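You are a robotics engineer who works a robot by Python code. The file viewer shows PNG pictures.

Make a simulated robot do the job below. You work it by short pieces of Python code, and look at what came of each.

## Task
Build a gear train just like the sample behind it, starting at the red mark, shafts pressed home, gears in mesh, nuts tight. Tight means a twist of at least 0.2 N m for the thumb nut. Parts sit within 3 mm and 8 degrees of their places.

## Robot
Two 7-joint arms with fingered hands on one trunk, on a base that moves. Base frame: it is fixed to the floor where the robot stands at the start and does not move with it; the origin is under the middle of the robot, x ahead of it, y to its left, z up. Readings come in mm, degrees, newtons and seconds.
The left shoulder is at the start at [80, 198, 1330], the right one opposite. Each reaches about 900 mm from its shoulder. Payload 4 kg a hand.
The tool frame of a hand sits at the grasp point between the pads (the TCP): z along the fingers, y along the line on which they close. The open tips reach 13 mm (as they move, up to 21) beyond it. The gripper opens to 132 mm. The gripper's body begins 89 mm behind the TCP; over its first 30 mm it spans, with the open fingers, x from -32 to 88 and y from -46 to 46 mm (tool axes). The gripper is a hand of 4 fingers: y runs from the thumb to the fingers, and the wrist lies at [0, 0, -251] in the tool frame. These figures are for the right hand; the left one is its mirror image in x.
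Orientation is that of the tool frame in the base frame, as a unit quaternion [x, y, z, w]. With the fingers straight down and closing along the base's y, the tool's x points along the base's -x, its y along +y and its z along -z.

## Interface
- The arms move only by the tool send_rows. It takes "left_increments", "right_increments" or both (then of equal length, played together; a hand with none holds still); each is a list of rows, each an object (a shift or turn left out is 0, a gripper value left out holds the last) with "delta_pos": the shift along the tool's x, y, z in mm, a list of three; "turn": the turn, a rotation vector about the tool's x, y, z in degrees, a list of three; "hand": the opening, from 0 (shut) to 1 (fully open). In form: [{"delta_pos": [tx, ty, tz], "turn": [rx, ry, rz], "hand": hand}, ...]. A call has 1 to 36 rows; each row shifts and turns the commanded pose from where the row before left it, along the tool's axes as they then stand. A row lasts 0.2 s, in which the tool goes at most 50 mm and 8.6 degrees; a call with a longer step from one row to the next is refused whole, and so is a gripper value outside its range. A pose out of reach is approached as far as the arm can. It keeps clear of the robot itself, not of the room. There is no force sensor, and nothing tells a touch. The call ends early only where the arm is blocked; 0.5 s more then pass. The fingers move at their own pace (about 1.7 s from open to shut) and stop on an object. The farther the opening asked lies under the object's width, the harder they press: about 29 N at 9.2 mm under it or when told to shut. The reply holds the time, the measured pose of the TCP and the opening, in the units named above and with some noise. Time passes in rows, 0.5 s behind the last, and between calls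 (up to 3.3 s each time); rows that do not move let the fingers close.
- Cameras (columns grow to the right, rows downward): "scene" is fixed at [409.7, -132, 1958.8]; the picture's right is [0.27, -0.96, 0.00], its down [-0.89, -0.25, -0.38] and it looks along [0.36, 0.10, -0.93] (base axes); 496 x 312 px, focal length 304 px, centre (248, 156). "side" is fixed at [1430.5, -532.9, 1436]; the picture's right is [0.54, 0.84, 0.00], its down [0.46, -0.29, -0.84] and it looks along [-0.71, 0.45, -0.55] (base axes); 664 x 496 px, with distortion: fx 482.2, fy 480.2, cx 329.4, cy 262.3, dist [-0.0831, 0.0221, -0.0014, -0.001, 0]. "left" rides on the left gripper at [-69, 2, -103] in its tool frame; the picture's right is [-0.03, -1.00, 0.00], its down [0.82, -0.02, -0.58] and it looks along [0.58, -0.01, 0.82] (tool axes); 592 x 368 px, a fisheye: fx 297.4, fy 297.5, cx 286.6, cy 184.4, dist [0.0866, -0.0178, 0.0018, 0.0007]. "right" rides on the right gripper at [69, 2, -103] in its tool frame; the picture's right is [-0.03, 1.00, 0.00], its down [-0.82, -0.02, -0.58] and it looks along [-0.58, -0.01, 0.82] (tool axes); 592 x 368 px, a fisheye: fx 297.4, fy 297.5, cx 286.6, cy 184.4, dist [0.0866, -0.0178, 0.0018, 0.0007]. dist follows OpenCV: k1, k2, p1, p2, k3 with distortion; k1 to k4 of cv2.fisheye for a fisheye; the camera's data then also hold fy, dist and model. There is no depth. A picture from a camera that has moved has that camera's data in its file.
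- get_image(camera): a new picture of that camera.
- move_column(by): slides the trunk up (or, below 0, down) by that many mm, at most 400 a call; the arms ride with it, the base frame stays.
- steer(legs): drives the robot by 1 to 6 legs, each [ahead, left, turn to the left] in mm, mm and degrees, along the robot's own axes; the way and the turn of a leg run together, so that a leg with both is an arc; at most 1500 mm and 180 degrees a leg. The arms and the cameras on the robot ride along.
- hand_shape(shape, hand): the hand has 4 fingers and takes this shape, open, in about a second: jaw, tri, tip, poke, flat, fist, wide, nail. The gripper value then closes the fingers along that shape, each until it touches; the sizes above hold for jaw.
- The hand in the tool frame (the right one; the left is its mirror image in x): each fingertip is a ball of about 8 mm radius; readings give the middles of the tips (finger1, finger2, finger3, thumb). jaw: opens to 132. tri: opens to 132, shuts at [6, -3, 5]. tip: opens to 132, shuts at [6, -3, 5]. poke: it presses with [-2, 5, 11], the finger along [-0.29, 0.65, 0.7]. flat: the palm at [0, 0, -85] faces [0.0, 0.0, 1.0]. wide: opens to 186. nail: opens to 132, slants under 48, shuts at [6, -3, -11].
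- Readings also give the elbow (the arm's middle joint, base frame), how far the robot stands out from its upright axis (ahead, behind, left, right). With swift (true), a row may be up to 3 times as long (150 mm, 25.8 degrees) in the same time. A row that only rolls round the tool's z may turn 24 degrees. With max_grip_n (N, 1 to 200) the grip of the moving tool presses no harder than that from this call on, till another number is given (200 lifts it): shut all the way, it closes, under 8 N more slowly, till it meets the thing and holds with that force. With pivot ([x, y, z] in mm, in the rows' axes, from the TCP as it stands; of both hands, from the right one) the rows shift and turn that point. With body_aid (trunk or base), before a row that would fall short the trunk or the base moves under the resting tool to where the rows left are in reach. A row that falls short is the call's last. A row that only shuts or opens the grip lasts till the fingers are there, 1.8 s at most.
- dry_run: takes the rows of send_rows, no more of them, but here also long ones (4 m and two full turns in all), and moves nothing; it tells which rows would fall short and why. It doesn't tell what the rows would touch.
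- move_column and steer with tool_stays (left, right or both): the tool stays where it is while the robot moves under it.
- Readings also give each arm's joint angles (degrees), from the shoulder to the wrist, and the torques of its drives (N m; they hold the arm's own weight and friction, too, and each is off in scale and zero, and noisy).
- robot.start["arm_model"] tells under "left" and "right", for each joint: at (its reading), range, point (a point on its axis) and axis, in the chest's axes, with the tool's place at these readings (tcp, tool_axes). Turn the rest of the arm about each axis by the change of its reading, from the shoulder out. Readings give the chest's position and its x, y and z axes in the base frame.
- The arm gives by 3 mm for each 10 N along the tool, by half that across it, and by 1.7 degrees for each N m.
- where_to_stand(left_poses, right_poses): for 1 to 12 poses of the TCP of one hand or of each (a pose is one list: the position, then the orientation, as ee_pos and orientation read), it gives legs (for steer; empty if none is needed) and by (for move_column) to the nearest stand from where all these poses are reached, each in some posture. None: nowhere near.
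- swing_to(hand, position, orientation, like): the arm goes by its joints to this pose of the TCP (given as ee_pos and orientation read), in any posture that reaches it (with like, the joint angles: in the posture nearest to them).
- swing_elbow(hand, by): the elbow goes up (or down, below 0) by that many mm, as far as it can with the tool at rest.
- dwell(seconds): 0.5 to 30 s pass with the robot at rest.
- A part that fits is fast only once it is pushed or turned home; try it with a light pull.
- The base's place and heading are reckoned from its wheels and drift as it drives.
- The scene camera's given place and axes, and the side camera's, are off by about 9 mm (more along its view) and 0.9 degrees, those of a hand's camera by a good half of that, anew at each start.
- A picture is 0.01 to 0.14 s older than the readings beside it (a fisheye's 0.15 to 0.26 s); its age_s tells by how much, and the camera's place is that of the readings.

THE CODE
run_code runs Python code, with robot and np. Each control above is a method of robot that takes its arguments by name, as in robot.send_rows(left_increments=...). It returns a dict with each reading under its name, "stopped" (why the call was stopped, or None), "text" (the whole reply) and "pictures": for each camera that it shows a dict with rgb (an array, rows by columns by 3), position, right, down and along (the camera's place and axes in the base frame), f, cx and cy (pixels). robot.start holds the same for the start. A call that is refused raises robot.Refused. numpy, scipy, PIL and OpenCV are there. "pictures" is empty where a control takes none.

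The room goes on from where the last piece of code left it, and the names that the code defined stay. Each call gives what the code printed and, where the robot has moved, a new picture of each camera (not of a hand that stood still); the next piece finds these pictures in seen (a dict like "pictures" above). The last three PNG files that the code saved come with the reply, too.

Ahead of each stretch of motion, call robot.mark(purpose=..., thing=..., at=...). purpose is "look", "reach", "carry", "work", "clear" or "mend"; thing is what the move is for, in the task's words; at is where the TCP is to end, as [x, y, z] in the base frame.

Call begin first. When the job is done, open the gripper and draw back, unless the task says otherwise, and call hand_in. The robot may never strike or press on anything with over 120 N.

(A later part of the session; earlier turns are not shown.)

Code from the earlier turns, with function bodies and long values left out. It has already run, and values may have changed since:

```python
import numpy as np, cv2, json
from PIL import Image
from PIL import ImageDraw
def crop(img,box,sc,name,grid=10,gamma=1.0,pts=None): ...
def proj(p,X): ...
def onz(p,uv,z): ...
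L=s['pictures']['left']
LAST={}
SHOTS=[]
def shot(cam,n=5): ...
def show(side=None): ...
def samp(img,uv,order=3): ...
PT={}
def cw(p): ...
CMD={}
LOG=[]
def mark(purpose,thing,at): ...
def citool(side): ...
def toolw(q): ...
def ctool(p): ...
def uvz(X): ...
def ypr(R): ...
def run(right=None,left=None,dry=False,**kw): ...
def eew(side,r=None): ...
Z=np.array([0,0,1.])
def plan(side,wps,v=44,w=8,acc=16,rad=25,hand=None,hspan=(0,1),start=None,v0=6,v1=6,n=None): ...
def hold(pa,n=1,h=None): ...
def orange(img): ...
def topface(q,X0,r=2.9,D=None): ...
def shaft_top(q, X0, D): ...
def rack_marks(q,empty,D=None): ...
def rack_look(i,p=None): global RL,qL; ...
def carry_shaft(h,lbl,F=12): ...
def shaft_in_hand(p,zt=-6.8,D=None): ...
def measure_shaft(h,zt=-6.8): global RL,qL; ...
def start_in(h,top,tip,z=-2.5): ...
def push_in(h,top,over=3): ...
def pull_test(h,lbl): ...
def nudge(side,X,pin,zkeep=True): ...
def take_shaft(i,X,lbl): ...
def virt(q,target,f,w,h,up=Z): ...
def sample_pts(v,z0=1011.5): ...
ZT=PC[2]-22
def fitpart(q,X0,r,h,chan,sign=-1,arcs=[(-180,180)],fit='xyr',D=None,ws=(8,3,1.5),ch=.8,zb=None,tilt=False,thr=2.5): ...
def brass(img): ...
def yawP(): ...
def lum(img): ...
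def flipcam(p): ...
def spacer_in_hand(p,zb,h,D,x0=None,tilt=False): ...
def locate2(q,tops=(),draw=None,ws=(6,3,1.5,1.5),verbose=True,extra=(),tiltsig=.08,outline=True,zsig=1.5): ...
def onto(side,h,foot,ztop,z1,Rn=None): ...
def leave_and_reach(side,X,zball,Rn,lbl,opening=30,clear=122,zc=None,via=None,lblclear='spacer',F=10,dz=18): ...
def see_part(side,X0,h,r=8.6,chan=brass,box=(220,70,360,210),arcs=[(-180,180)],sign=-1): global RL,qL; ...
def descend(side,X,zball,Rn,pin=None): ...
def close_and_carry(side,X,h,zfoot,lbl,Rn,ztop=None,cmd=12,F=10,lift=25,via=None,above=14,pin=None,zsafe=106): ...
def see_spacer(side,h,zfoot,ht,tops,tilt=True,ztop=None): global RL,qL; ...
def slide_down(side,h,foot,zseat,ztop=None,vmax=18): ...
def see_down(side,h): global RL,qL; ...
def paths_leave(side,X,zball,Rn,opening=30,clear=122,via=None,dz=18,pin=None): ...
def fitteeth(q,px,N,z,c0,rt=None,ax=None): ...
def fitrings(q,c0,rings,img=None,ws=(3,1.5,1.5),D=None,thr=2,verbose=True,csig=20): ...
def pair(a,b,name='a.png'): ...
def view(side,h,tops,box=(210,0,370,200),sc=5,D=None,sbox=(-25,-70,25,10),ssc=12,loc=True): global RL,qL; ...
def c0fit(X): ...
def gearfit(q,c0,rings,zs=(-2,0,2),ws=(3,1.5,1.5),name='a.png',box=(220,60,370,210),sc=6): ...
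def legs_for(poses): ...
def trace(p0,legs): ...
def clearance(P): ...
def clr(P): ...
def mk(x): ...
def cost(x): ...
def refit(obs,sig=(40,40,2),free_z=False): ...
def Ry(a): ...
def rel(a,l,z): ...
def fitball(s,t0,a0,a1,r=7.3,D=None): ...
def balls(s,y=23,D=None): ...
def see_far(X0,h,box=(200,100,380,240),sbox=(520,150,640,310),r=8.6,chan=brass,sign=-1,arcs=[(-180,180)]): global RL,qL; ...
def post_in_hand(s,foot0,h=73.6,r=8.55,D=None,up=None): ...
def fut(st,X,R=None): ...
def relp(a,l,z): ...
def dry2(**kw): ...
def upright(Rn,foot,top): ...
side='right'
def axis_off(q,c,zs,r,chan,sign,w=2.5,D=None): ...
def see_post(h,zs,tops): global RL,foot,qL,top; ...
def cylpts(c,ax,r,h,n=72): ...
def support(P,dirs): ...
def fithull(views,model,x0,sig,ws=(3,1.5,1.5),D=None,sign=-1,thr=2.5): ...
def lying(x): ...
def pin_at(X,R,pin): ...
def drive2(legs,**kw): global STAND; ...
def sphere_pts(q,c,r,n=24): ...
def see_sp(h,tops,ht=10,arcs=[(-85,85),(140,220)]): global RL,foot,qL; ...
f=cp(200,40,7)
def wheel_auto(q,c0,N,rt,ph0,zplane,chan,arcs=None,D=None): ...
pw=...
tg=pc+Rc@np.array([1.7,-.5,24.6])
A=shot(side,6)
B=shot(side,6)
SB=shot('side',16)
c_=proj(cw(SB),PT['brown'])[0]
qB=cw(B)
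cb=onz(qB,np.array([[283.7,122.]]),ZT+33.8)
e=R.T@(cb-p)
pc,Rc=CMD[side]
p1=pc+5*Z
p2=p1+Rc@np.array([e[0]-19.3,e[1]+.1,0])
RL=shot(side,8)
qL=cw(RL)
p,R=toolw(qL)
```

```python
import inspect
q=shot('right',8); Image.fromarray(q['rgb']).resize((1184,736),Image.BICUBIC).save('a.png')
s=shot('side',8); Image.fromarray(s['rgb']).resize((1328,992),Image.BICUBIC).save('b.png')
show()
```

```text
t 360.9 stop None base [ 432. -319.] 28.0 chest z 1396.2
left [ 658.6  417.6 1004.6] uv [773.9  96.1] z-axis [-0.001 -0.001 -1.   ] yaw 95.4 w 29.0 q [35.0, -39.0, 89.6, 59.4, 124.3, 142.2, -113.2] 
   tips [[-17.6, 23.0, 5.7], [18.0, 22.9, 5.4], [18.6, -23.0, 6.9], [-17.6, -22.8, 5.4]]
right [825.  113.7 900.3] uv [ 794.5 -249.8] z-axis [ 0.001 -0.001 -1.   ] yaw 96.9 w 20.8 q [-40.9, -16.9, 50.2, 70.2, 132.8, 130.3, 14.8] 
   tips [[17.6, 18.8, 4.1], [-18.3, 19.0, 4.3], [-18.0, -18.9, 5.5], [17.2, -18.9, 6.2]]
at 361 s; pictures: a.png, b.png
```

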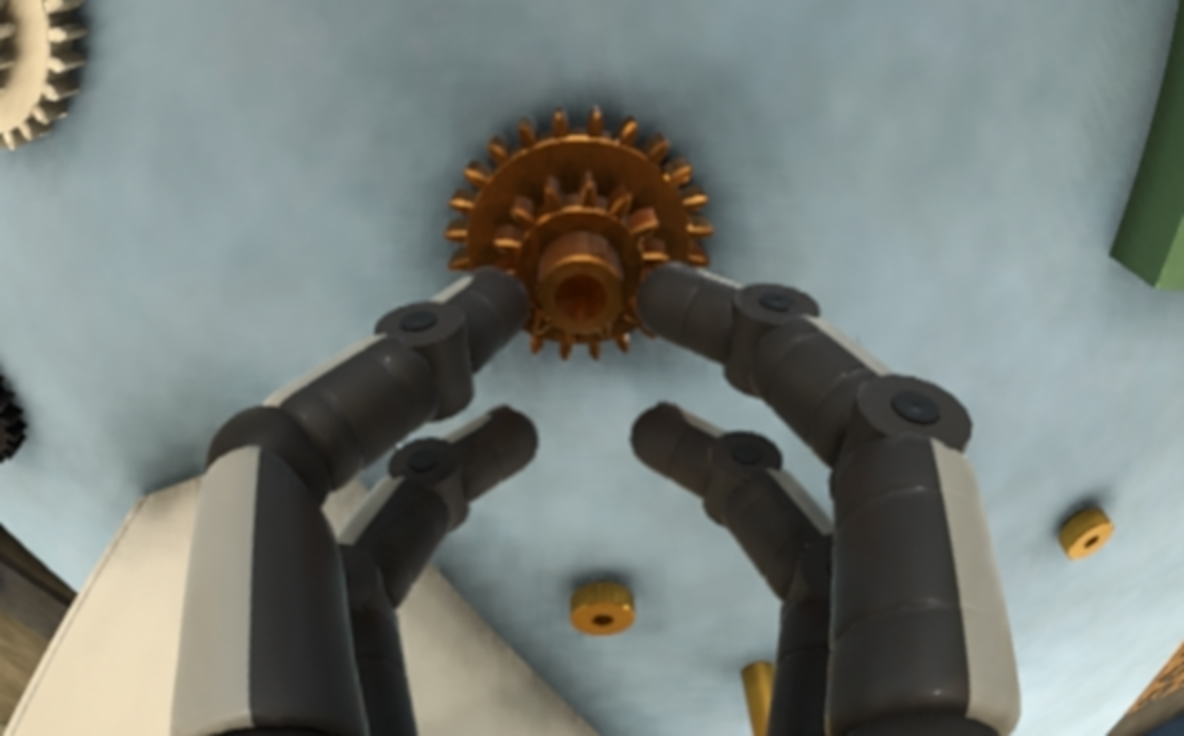

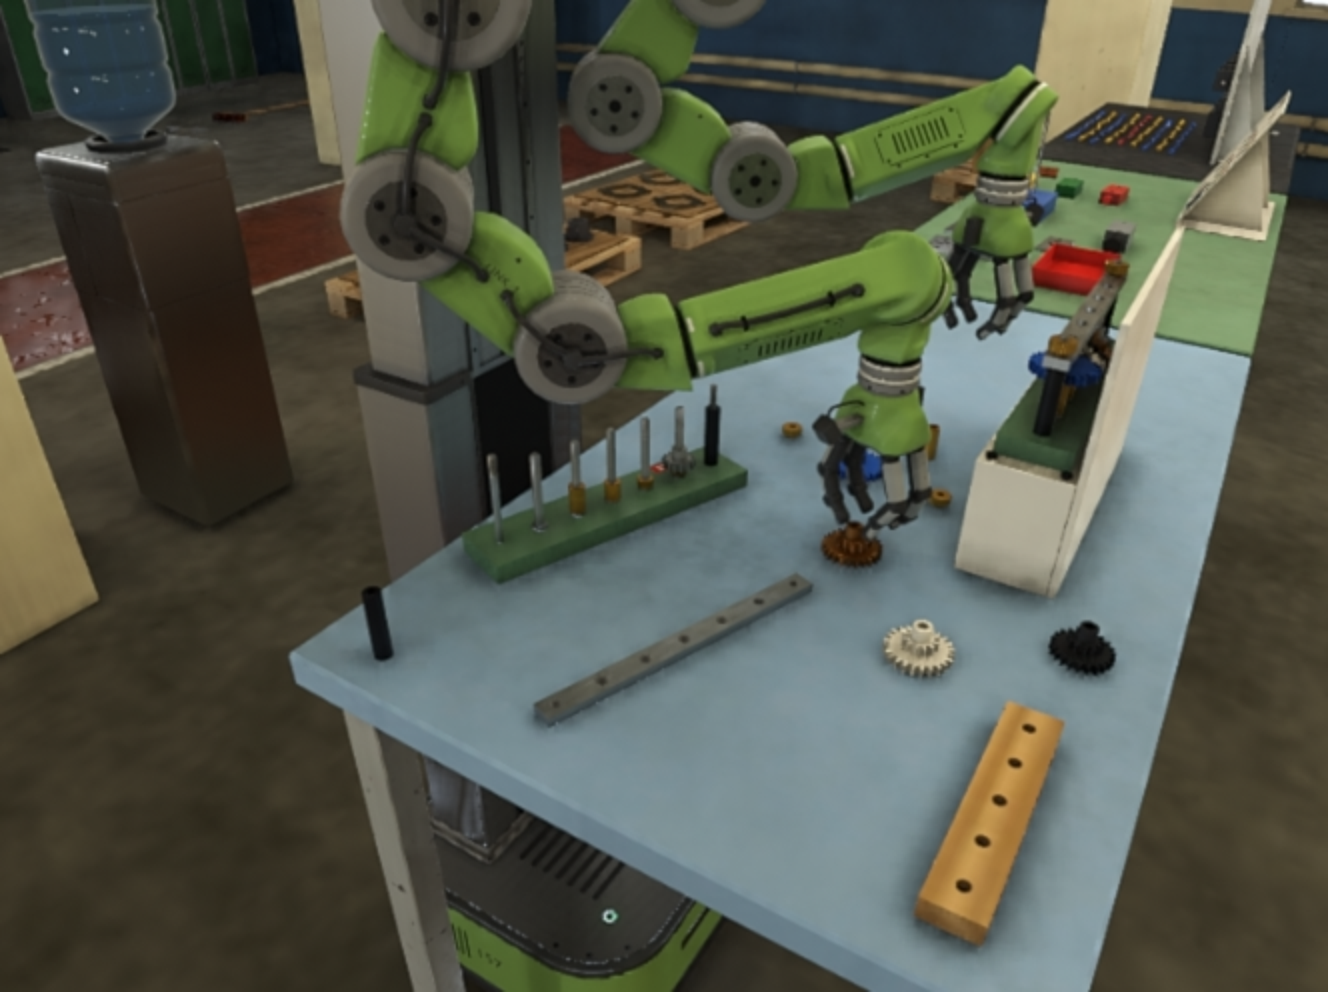

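```python
for i,(k,c,r) in enumerate(LOG):
    if k=='right' and i>len(LOG)-22:
        t=np.array(r['right_fingertips']); print(i,r['t'],uvz(c[0]),'w',r['right_width'],'near',t[0],t[3],'far',t[1][1],t[2][1],'tq',r['right_joint torques'][1:6])
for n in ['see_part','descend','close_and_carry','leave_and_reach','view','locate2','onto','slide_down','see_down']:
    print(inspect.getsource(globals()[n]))
crop(q['f32'],(210,40,370,200),7,'a.png',gamma=.7)
```

```text
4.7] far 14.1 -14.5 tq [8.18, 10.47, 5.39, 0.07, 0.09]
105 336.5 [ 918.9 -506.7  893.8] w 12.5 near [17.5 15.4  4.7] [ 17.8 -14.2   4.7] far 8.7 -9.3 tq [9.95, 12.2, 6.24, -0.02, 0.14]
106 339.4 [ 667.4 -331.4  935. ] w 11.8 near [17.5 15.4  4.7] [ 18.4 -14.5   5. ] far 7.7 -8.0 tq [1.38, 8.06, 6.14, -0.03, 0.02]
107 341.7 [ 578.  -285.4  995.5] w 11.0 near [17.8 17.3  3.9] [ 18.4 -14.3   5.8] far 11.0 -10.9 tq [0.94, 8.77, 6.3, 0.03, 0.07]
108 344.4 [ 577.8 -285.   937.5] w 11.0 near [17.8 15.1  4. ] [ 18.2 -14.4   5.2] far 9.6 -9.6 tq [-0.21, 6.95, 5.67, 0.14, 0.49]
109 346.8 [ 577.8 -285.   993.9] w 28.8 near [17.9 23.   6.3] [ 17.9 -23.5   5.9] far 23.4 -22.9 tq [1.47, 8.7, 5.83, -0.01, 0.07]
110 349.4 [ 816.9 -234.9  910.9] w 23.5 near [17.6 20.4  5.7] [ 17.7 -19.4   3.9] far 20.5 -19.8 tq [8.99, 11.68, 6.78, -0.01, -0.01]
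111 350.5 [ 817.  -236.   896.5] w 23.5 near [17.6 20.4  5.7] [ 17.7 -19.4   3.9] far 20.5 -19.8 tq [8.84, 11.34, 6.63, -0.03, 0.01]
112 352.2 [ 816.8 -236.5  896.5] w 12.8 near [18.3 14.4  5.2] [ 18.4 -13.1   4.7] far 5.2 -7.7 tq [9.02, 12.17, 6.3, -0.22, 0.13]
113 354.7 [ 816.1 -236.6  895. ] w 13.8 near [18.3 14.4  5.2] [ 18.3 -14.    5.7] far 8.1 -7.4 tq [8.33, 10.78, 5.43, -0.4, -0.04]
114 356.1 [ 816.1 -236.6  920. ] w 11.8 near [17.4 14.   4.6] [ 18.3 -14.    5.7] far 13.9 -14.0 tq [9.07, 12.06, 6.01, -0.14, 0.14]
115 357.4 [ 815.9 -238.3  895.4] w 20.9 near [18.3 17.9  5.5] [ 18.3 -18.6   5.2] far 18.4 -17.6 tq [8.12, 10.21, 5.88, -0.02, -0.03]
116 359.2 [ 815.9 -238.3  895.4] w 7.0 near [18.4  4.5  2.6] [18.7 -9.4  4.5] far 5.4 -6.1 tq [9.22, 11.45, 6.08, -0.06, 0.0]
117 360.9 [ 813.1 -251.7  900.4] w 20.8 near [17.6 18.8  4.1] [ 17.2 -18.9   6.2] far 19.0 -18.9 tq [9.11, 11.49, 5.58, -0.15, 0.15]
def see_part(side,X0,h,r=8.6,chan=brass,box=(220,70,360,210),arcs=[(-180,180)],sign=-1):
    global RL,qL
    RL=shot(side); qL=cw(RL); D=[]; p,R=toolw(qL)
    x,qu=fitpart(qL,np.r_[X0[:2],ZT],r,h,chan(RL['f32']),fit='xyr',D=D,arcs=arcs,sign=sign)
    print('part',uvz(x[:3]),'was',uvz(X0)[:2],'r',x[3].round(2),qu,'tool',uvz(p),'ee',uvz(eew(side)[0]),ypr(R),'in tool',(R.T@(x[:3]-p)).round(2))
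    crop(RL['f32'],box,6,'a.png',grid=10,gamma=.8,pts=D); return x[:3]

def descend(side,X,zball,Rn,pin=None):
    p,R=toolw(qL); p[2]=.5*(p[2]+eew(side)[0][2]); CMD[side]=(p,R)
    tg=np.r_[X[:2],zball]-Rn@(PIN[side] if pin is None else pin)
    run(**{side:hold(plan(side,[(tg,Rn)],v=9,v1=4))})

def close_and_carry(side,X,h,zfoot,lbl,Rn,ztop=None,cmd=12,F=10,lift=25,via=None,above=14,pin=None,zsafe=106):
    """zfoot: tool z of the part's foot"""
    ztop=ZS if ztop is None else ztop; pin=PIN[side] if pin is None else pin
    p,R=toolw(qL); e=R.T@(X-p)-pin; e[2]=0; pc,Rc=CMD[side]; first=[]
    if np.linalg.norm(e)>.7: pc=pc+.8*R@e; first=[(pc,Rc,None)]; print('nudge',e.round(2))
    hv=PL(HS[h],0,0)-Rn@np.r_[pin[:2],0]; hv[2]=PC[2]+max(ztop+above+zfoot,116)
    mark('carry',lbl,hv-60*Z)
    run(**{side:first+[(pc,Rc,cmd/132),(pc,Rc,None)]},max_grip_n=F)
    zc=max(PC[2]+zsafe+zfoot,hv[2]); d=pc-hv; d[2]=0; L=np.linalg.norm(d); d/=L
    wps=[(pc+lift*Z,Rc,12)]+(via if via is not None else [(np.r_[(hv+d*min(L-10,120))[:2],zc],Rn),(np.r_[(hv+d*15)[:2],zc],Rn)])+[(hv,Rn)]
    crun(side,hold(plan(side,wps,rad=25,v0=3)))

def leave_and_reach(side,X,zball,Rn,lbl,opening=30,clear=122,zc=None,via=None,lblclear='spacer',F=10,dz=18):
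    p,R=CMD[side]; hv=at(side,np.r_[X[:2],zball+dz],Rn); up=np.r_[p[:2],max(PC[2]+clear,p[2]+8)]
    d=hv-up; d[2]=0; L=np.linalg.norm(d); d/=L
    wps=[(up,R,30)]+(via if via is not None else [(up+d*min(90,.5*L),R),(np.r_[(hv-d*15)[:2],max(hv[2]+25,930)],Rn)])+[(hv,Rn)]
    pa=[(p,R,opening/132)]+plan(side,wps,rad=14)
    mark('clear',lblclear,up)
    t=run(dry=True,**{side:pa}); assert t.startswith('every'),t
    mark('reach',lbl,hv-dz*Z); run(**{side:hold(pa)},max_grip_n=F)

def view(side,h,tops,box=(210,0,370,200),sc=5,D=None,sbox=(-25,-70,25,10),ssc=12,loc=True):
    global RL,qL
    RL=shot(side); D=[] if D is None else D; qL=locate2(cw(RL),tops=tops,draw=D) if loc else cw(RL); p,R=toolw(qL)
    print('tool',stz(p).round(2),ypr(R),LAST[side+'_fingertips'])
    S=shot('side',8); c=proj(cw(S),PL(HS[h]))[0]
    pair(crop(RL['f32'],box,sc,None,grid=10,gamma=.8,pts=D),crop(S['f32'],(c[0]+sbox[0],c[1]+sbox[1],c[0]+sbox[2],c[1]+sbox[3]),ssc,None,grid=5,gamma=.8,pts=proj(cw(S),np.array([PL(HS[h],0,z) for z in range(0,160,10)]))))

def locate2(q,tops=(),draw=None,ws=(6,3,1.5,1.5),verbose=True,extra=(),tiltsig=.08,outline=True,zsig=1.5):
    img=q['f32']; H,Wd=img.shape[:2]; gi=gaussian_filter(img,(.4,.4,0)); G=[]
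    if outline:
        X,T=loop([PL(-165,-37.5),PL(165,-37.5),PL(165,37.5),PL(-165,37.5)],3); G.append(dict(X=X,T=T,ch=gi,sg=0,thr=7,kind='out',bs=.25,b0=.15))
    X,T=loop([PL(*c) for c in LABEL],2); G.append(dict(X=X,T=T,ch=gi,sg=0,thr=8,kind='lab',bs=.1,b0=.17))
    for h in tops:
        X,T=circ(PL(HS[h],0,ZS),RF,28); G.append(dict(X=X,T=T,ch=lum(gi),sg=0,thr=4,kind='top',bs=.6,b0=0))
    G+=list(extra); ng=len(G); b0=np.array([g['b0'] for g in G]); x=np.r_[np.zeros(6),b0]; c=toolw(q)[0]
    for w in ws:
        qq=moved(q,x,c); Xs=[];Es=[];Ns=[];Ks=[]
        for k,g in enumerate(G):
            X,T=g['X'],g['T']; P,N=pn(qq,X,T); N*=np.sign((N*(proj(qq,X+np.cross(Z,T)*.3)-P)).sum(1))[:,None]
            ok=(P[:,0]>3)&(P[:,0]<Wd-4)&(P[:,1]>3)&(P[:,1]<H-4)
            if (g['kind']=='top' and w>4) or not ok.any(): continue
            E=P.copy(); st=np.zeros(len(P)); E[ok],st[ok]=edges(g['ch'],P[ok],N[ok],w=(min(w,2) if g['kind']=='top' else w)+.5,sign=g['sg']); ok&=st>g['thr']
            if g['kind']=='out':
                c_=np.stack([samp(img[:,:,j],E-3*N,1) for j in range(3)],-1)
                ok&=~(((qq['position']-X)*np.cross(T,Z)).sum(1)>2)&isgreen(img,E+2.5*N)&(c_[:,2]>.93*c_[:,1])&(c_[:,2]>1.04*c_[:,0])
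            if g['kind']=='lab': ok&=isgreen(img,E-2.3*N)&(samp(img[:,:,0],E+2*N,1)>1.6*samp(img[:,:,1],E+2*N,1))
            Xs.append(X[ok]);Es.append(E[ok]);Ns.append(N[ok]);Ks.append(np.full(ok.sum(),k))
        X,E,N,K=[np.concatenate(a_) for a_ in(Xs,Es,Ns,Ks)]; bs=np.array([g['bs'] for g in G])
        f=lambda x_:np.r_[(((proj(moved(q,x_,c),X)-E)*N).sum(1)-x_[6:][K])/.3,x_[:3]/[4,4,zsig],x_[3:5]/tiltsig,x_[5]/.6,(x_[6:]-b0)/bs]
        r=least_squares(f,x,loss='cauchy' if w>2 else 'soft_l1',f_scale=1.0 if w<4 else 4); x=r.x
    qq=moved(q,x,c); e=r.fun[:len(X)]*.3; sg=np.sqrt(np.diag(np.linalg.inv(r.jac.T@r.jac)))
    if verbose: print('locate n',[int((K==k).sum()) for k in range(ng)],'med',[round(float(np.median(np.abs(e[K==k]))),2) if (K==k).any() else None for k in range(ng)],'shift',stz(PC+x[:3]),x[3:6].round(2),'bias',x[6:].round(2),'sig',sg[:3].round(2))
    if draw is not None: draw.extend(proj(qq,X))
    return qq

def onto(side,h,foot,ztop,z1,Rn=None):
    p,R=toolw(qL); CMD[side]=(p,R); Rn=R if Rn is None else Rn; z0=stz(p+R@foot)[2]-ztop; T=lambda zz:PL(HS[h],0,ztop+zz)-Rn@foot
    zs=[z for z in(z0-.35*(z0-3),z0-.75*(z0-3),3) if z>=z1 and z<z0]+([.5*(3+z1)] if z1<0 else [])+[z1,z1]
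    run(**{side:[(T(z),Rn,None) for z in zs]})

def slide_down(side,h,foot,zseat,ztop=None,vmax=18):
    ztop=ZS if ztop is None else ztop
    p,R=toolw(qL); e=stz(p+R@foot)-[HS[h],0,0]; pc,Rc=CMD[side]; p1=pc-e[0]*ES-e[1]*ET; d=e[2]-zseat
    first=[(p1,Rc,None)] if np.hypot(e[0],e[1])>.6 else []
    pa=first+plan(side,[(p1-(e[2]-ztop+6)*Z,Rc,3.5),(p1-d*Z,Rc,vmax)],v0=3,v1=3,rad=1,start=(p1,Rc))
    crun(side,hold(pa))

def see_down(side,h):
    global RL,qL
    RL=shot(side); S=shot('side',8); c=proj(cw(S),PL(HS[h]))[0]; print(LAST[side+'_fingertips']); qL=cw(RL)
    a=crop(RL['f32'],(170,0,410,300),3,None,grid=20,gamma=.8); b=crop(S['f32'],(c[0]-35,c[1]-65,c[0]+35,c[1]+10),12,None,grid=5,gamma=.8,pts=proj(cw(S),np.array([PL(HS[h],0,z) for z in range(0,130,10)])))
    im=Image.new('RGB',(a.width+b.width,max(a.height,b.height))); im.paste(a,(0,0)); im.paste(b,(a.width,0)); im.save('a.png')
at 361 s; pictures: a.png
```

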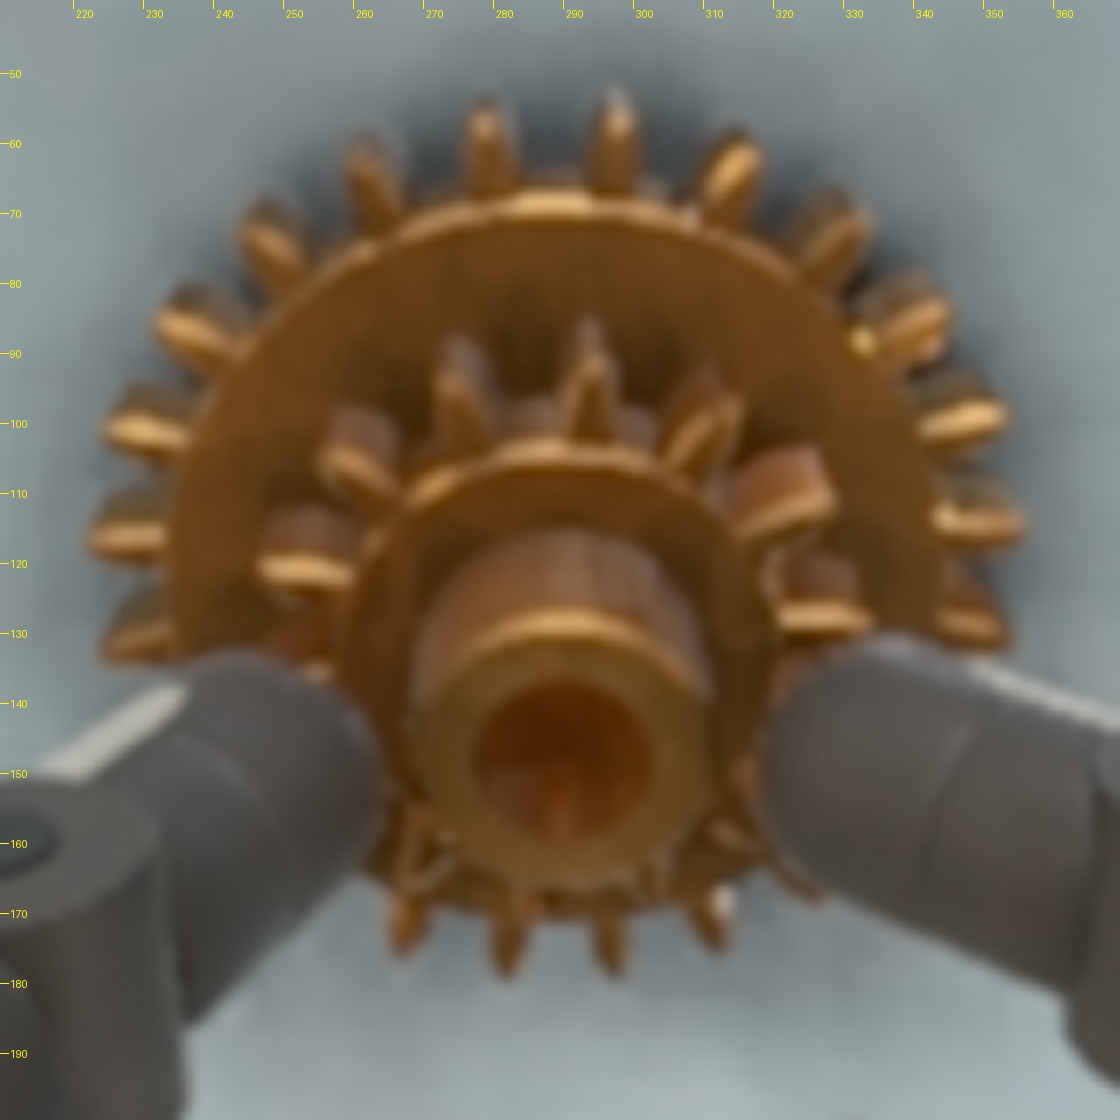

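```python
L=[(s['id'],s['cam'],s['read']['t'],s['read'].get(s['cam']+'_width')) for s in SHOTS if s['read']['t']>330]
print(L)
ims=[]
ids=[l[0] for l in L if l[1]=='right']
for i in ids:
    im=crop(SHOTS[i]['f32'],(200,70,380,210),3,None,gamma=.7,grid=20); ImageDraw.Draw(im).text((200,400),'%d t=%.1f'%(i,SHOTS[i]['read']['t']),fill=(255,255,0)); ims.append(im)
def sheet(ims,nc,name):
    w,h=ims[0].size; nr=-(-len(ims)//nc); S=Image.new('RGB',(w*nc,h*nr))
    for k,im in enumerate(ims): S.paste(im,((k%nc)*w,(k//nc)*h))
    S.save(name)
sheet(ims[:6],3,'a.png'); sheet(ims[6:12],3,'b.png')
if len(ims)>12: sheet(ims[12:18],3,'c.png')
```

```text
Traceback (most recent call last):
  File "code172", line 1, in <module>
    L=[(s['id'],s['cam'],s['read']['t'],s['read'].get(s['cam']+'_width')) for s in SHOTS if s['read']['t']>330]
                                                                                            ~^^^^^^^^
KeyError: 'read'
at 361 s; pictures: none, as the robot has not moved
```

```python
L=[(s['id'],s['cam'],s['read']['t'],s['read'].get(s['cam']+'_width')) for s in SHOTS if 'read' in s and s['read']['t']>330]
print(L)
ims=[]
ids=[l[0] for l in L if l[1]=='right']
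for i in ids:
    im=crop(SHOTS[i]['f32'],(200,70,380,210),3,None,gamma=.7,grid=20); ImageDraw.Draw(im).text((200,400),'%d t=%.1f'%(i,SHOTS[i]['read']['t']),fill=(255,255,0)); ims.append(im)
def sheet(ims,nc,name):
    w,h=ims[0].size; nr=-(-len(ims)//nc); S=Image.new('RGB',(w*nc,h*nr))
    for k,im in enumerate(ims): S.paste(im,((k%nc)*w,(k//nc)*h))
    S.save(name)
sheet(ims[:6],3,'a.png'); sheet(ims[6:12],3,'b.png')
if len(ims)>12: sheet(ims[12:18],3,'c.png')
```

```text
[(187, 'right', 333.7, 29.4), (188, 'right', 334.5, 30.0), (189, 'side', 334.5, None), (190, 'right', 335.4, 13.2), (191, 'right', 336.5, 12.5), (192, 'right', 336.5, 12.5), (193, 'right', 339.4, 11.8), (194, 'right', 341.7, 11.0), (195, 'side', 341.7, None), (196, 'right', 344.4, 11.0), (197, 'side', 344.4, None), (198, 'right', 346.8, 28.8), (199, 'right', 349.4, 23.5), (200, 'side', 349.4, None), (201, 'right', 350.5, 23.5), (202, 'right', 352.2, 12.8), (203, 'right', 354.7, 13.8), (204, 'right', 356.1, 11.8), (205, 'right', 357.4, 20.9), (206, 'right', 359.2, 7.0), (207, 'side', 359.2, None), (208, 'right', 360.9, 20.8), (209, 'right', 360.9, 20.8), (210, 'side', 360.9, None)]
at 361 s; pictures: a.png, b.png, c.png
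```

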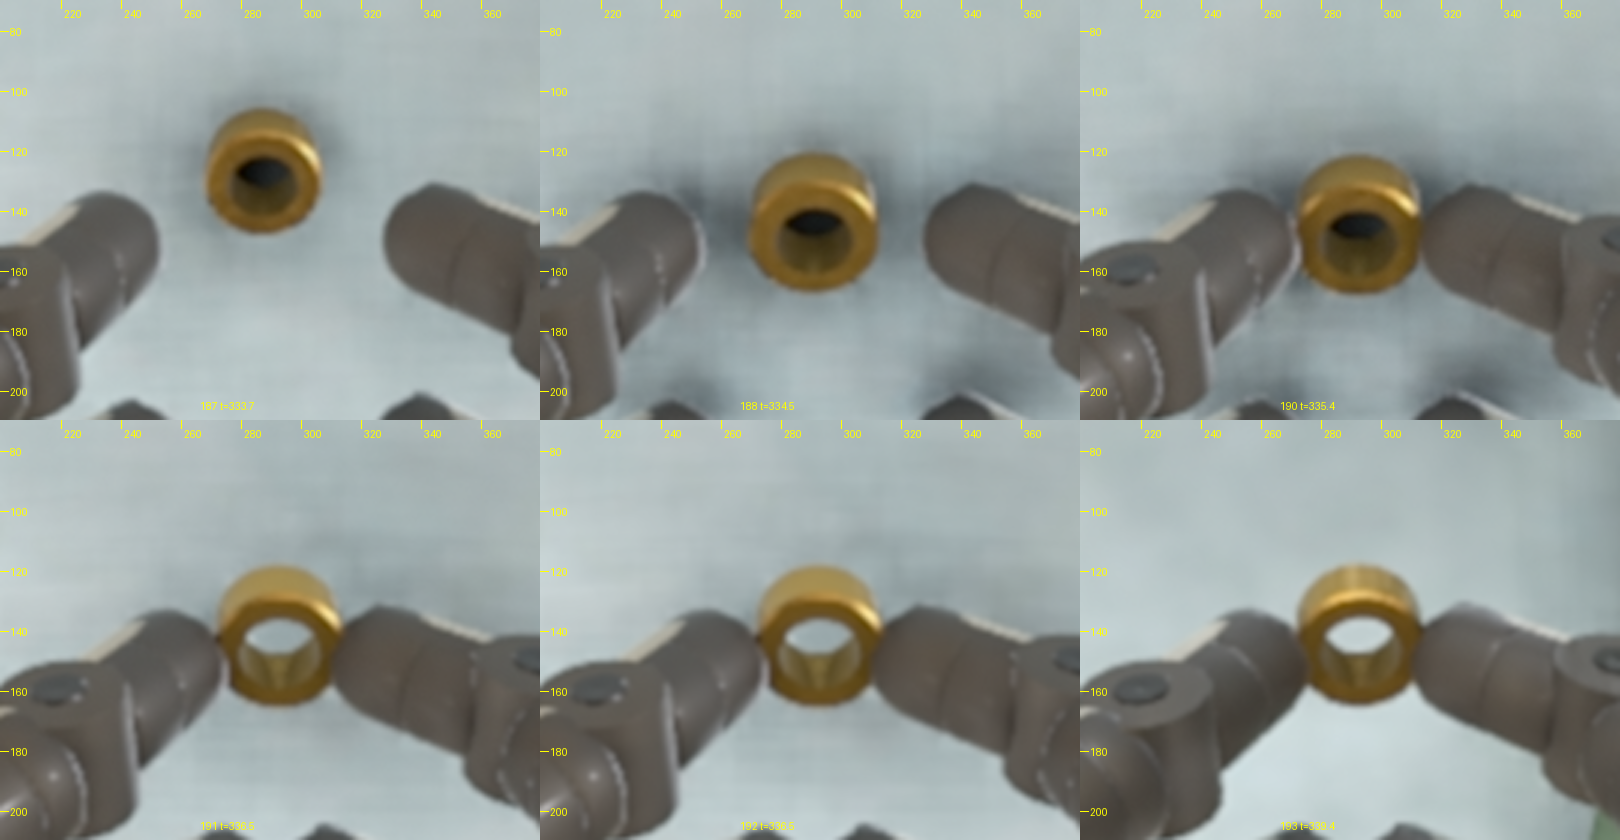

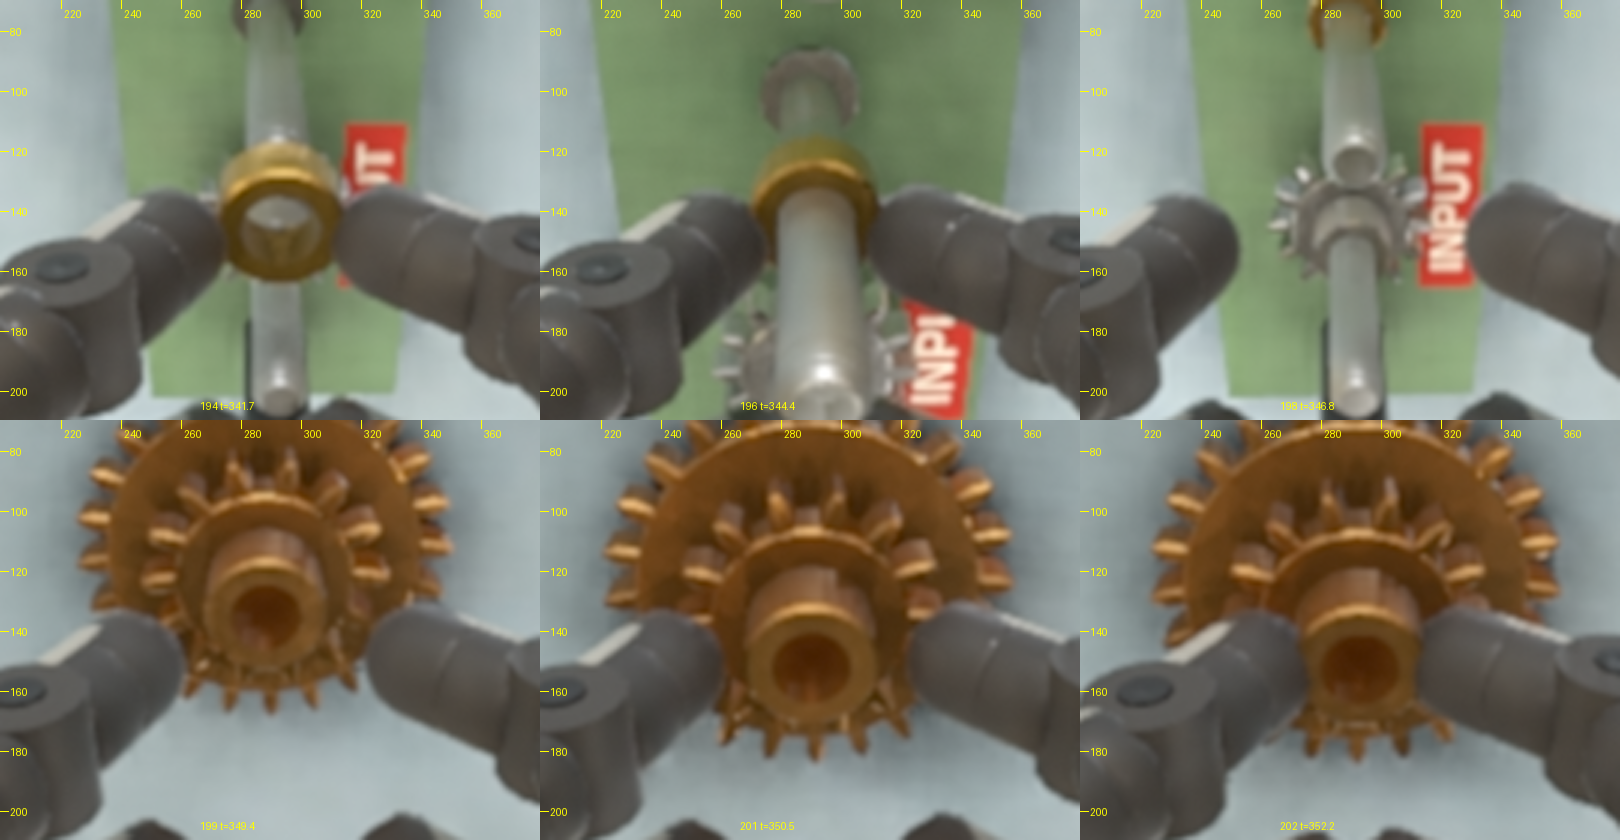

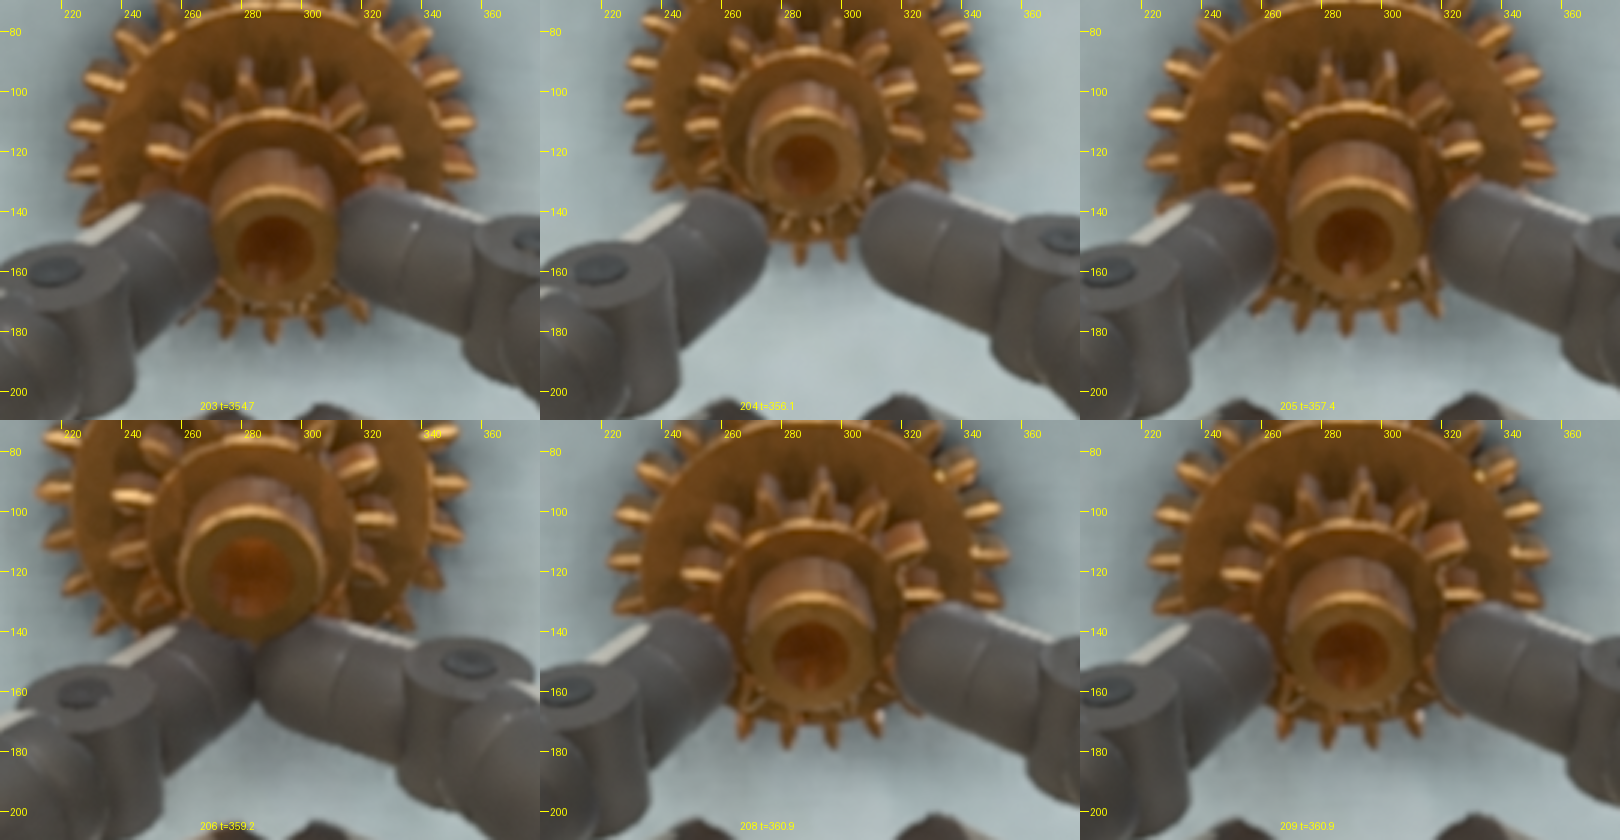

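```python
print(citool('right'))
qt=ctool(SHOTS[209])
print('ball px',proj(qt,np.array([[19,-18.9,5.2],[19,18.9,5.2],[19,0,5.2],[19,0,15],[19,0,2.5]])))
# ray angles from the vertical at the hub's front: base and top
for y in (115.5,127.5,129.5,131,148.7,166.5):
    X=onz(qt,np.array([[289.5,y]]),10.); X=np.ravel(X); c=qt['position']; print(y,np.round((c[0]-X[0])/(10-c[2]),4))
for i in (201,203,205,209):
    p,R=toolw(cw(SHOTS[i])); print(i,uvz(p),ypr(R))
```

```text
(array([  76.47353382,   -0.79301704, -101.37221917]), array([[-0.02297349, -0.82071673, -0.57087324],
       [ 0.99972359, -0.02171275, -0.00901622],
       [-0.00499547, -0.57092258,  0.8209887 ]]))
ball px [[244.19853067 151.8622028 ]
 [336.76458621 149.83742334]
 [290.49543504 150.6477995 ]
 [290.12986856 139.94058146]
 [290.6047361  153.86776046]]
115.5 0.3963
127.5 0.4432
129.5 0.4512
131 0.4572
148.7 0.5308
166.5 0.6099
201 [ 816.4 -235.8  896.6] yaw 93.83 tilt [-0.16 -0.09]
203 [ 815.5 -235.9  895.8] yaw 93.87 tilt [-0.13 -0.24]
205 [ 816.5 -236.4  894. ] yaw 93.90 tilt [-0.06 -0.15]
209 [ 813.3 -251.7  900.5] yaw 93.94 tilt [-0.01  0.01]
at 361 s; pictures: none, as the robot has not moved
```

```python
for i,y in ((188,23),(187,23),(199,20),(208,19),(209,19),(198,23)):
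    D=[]; b=balls(SHOTS[i],y=y,D=D); print(i,[np.round(x,2).tolist() for x in b[0][:2]],[np.round(x,2).tolist() for x in b[1][:2]])
    if i==187: crop(SHOTS[i]['f32'],(170,110,410,270),6,'a.png',gamma=.7,pts=D)
print([ (s['id'],s['read']['t'],s['read']['right_width']) for s in SHOTS if 'read' in s and s['cam']=='right' and 150<s['read']['t']<300])
```

```text
188 [[18.92, -23.36, 7.77], [19.04, 22.33, 7.37]] [[-18.5, -22.99, 7.62], [-18.05, 22.52, 7.28]]
187 [[18.93, -22.98, 7.64], [18.99, 22.32, 7.37]] [[-18.28, -22.93, 7.7], [-17.95, 22.58, 7.35]]
199 [[17.75, -20.06, 7.39], [18.34, 20.2, 7.3]] [[-17.98, -19.56, 7.31], [-18.02, 19.59, 7.42]]
208 [[17.77, -18.79, 7.31], [17.36, 19.12, 8.18]] [[-17.94, -18.5, 7.46], [-18.02, 18.5, 7.46]]
209 [[17.79, -18.77, 7.3], [17.35, 19.07, 8.14]] [[-17.94, -18.5, 7.46], [-18.01, 18.51, 7.46]]
198 [[18.44, -22.71, 7.31], [18.61, 22.2, 7.07]] [[-18.08, -22.49, 7.38], [-17.88, 22.25, 7.43]]
[(122, 153.1, 12.7), (125, 156.8, 26.4), (126, 157.6, 26.4), (127, 159.0, 17.3), (128, 159.7, 17.2), (129, 161.3, 25.0), (130, 162.5, 14.1), (131, 165.1, 12.8), (132, 166.4, 13.0), (133, 170.5, 12.4), (135, 172.3, 12.4), (137, 174.4, 12.2), (145, 186.4, 28.6), (147, 196.5, 28.6), (156, 208.8, 28.6), (157, 210.8, 27.4), (158, 214.5, 10.9), (161, 295.1, 10.3)]
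at 361 s; pictures: a.png
```

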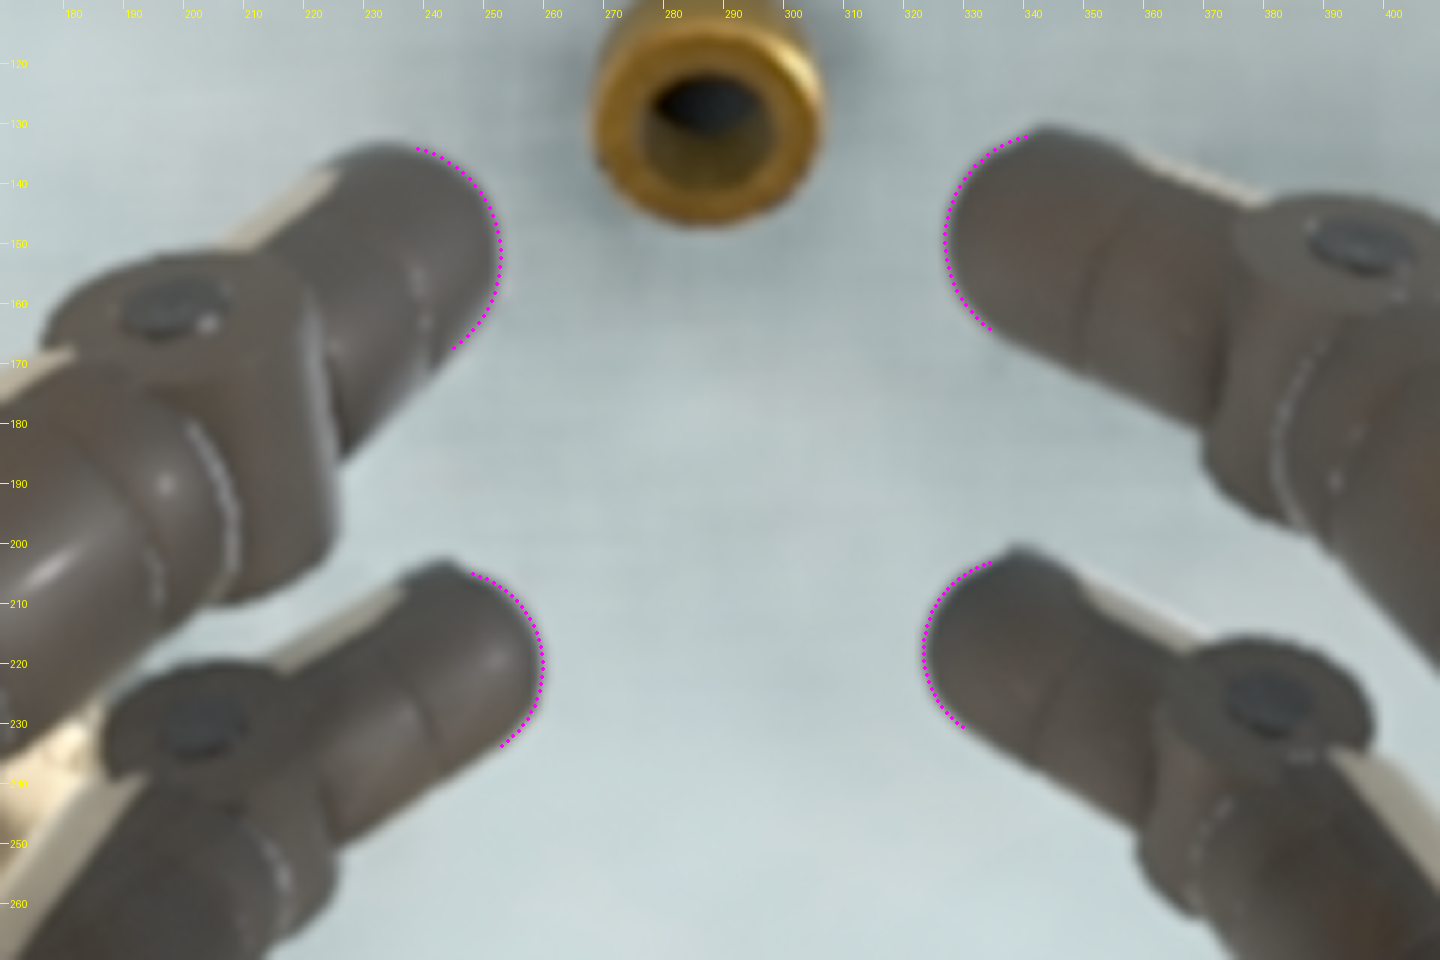

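```python
def teeth_px(img,q,c,z,r0,r1,N,arcs):
    # ridge direction of bright tooth tops by polar sampling
    a=np.radians(np.arange(0,360,.25)); rs=np.linspace(r0,r1,6)
    X=np.stack([c[0]+np.outer(rs,np.cos(a)),c[1]+np.outer(rs,np.sin(a)),np.full((6,len(a)),z)],-1).reshape(-1,3)
    return a,samp(img,proj(q,X),1).reshape(6,-1).mean(0)
for i,px in ((209,(289.7,148.7)),(203,(291.5,153)),(205,(290.5,150))):
    q=cw(SHOTS[i]); p,R=toolw(q); c0=np.ravel(onz(q,np.array([px]),ZT+34)); D=[]
    img=SHOTS[i]['f32']; L_=lum(img)
    rings=[(27.0,1,ZT+10,.05,[(-75,75)],1,L_),(14.3,1,ZT+21,2,[(-65,65)],1,L_),(4.9,1,ZT+34,3,[(-180,180)],1,img[:,:,1]*2),(8.0,1,ZT+34,3,[(-60,60)],1,L_)]
    cc,rr,zz=fitrings(q,c0,rings,D=D)
    print(i,'tool z',p[2].round(1),'centre in tool',(R.T@(np.r_[cc,ZT+21]-p)).round(2),uvz(np.r_[cc,0]),(zz-ZT).round(1))
    if i==209: crop(img,(210,40,370,200),7,'a.png',gamma=.7,pts=D)
    if i==203: crop(img,(210,40,370,200),7,'b.png',gamma=.7,pts=D)
```

```text
rings r [26.66 14.13  5.27  8.61] z [869.88 881.31 893.71 894.28] n [28, 26, 72, 24] med [0.08, 0.16, 0.08, 0.07]
209 tool z 900.5 centre in tool [19.17 -0.22 19.63] [ 806.6 -269.6    0. ] [10.  21.4 33.8 34.4]
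rings r [26.46 13.96  5.2   8.4 ] z [869.88 881.32 893.87 894.21] n [30, 26, 72, 22] med [0.13, 0.17, 0.12, 0.05]
203 tool z 895.8 centre in tool [19.51  0.26 14.98] [ 808.1 -254.     0. ] [10.  21.4 34.  34.3]
rings r [26.05 13.53  5.13  8.15] z [869.88 880.29 893.28 893.33] n [28, 25, 72, 24] med [0.16, 0.15, 0.08, 0.03]
205 tool z 894.0 centre in tool [21.36  0.14 13.18] [ 808.5 -256.3    0. ] [10.  20.4 33.4 33.4]
at 361 s; pictures: a.png, b.png
```

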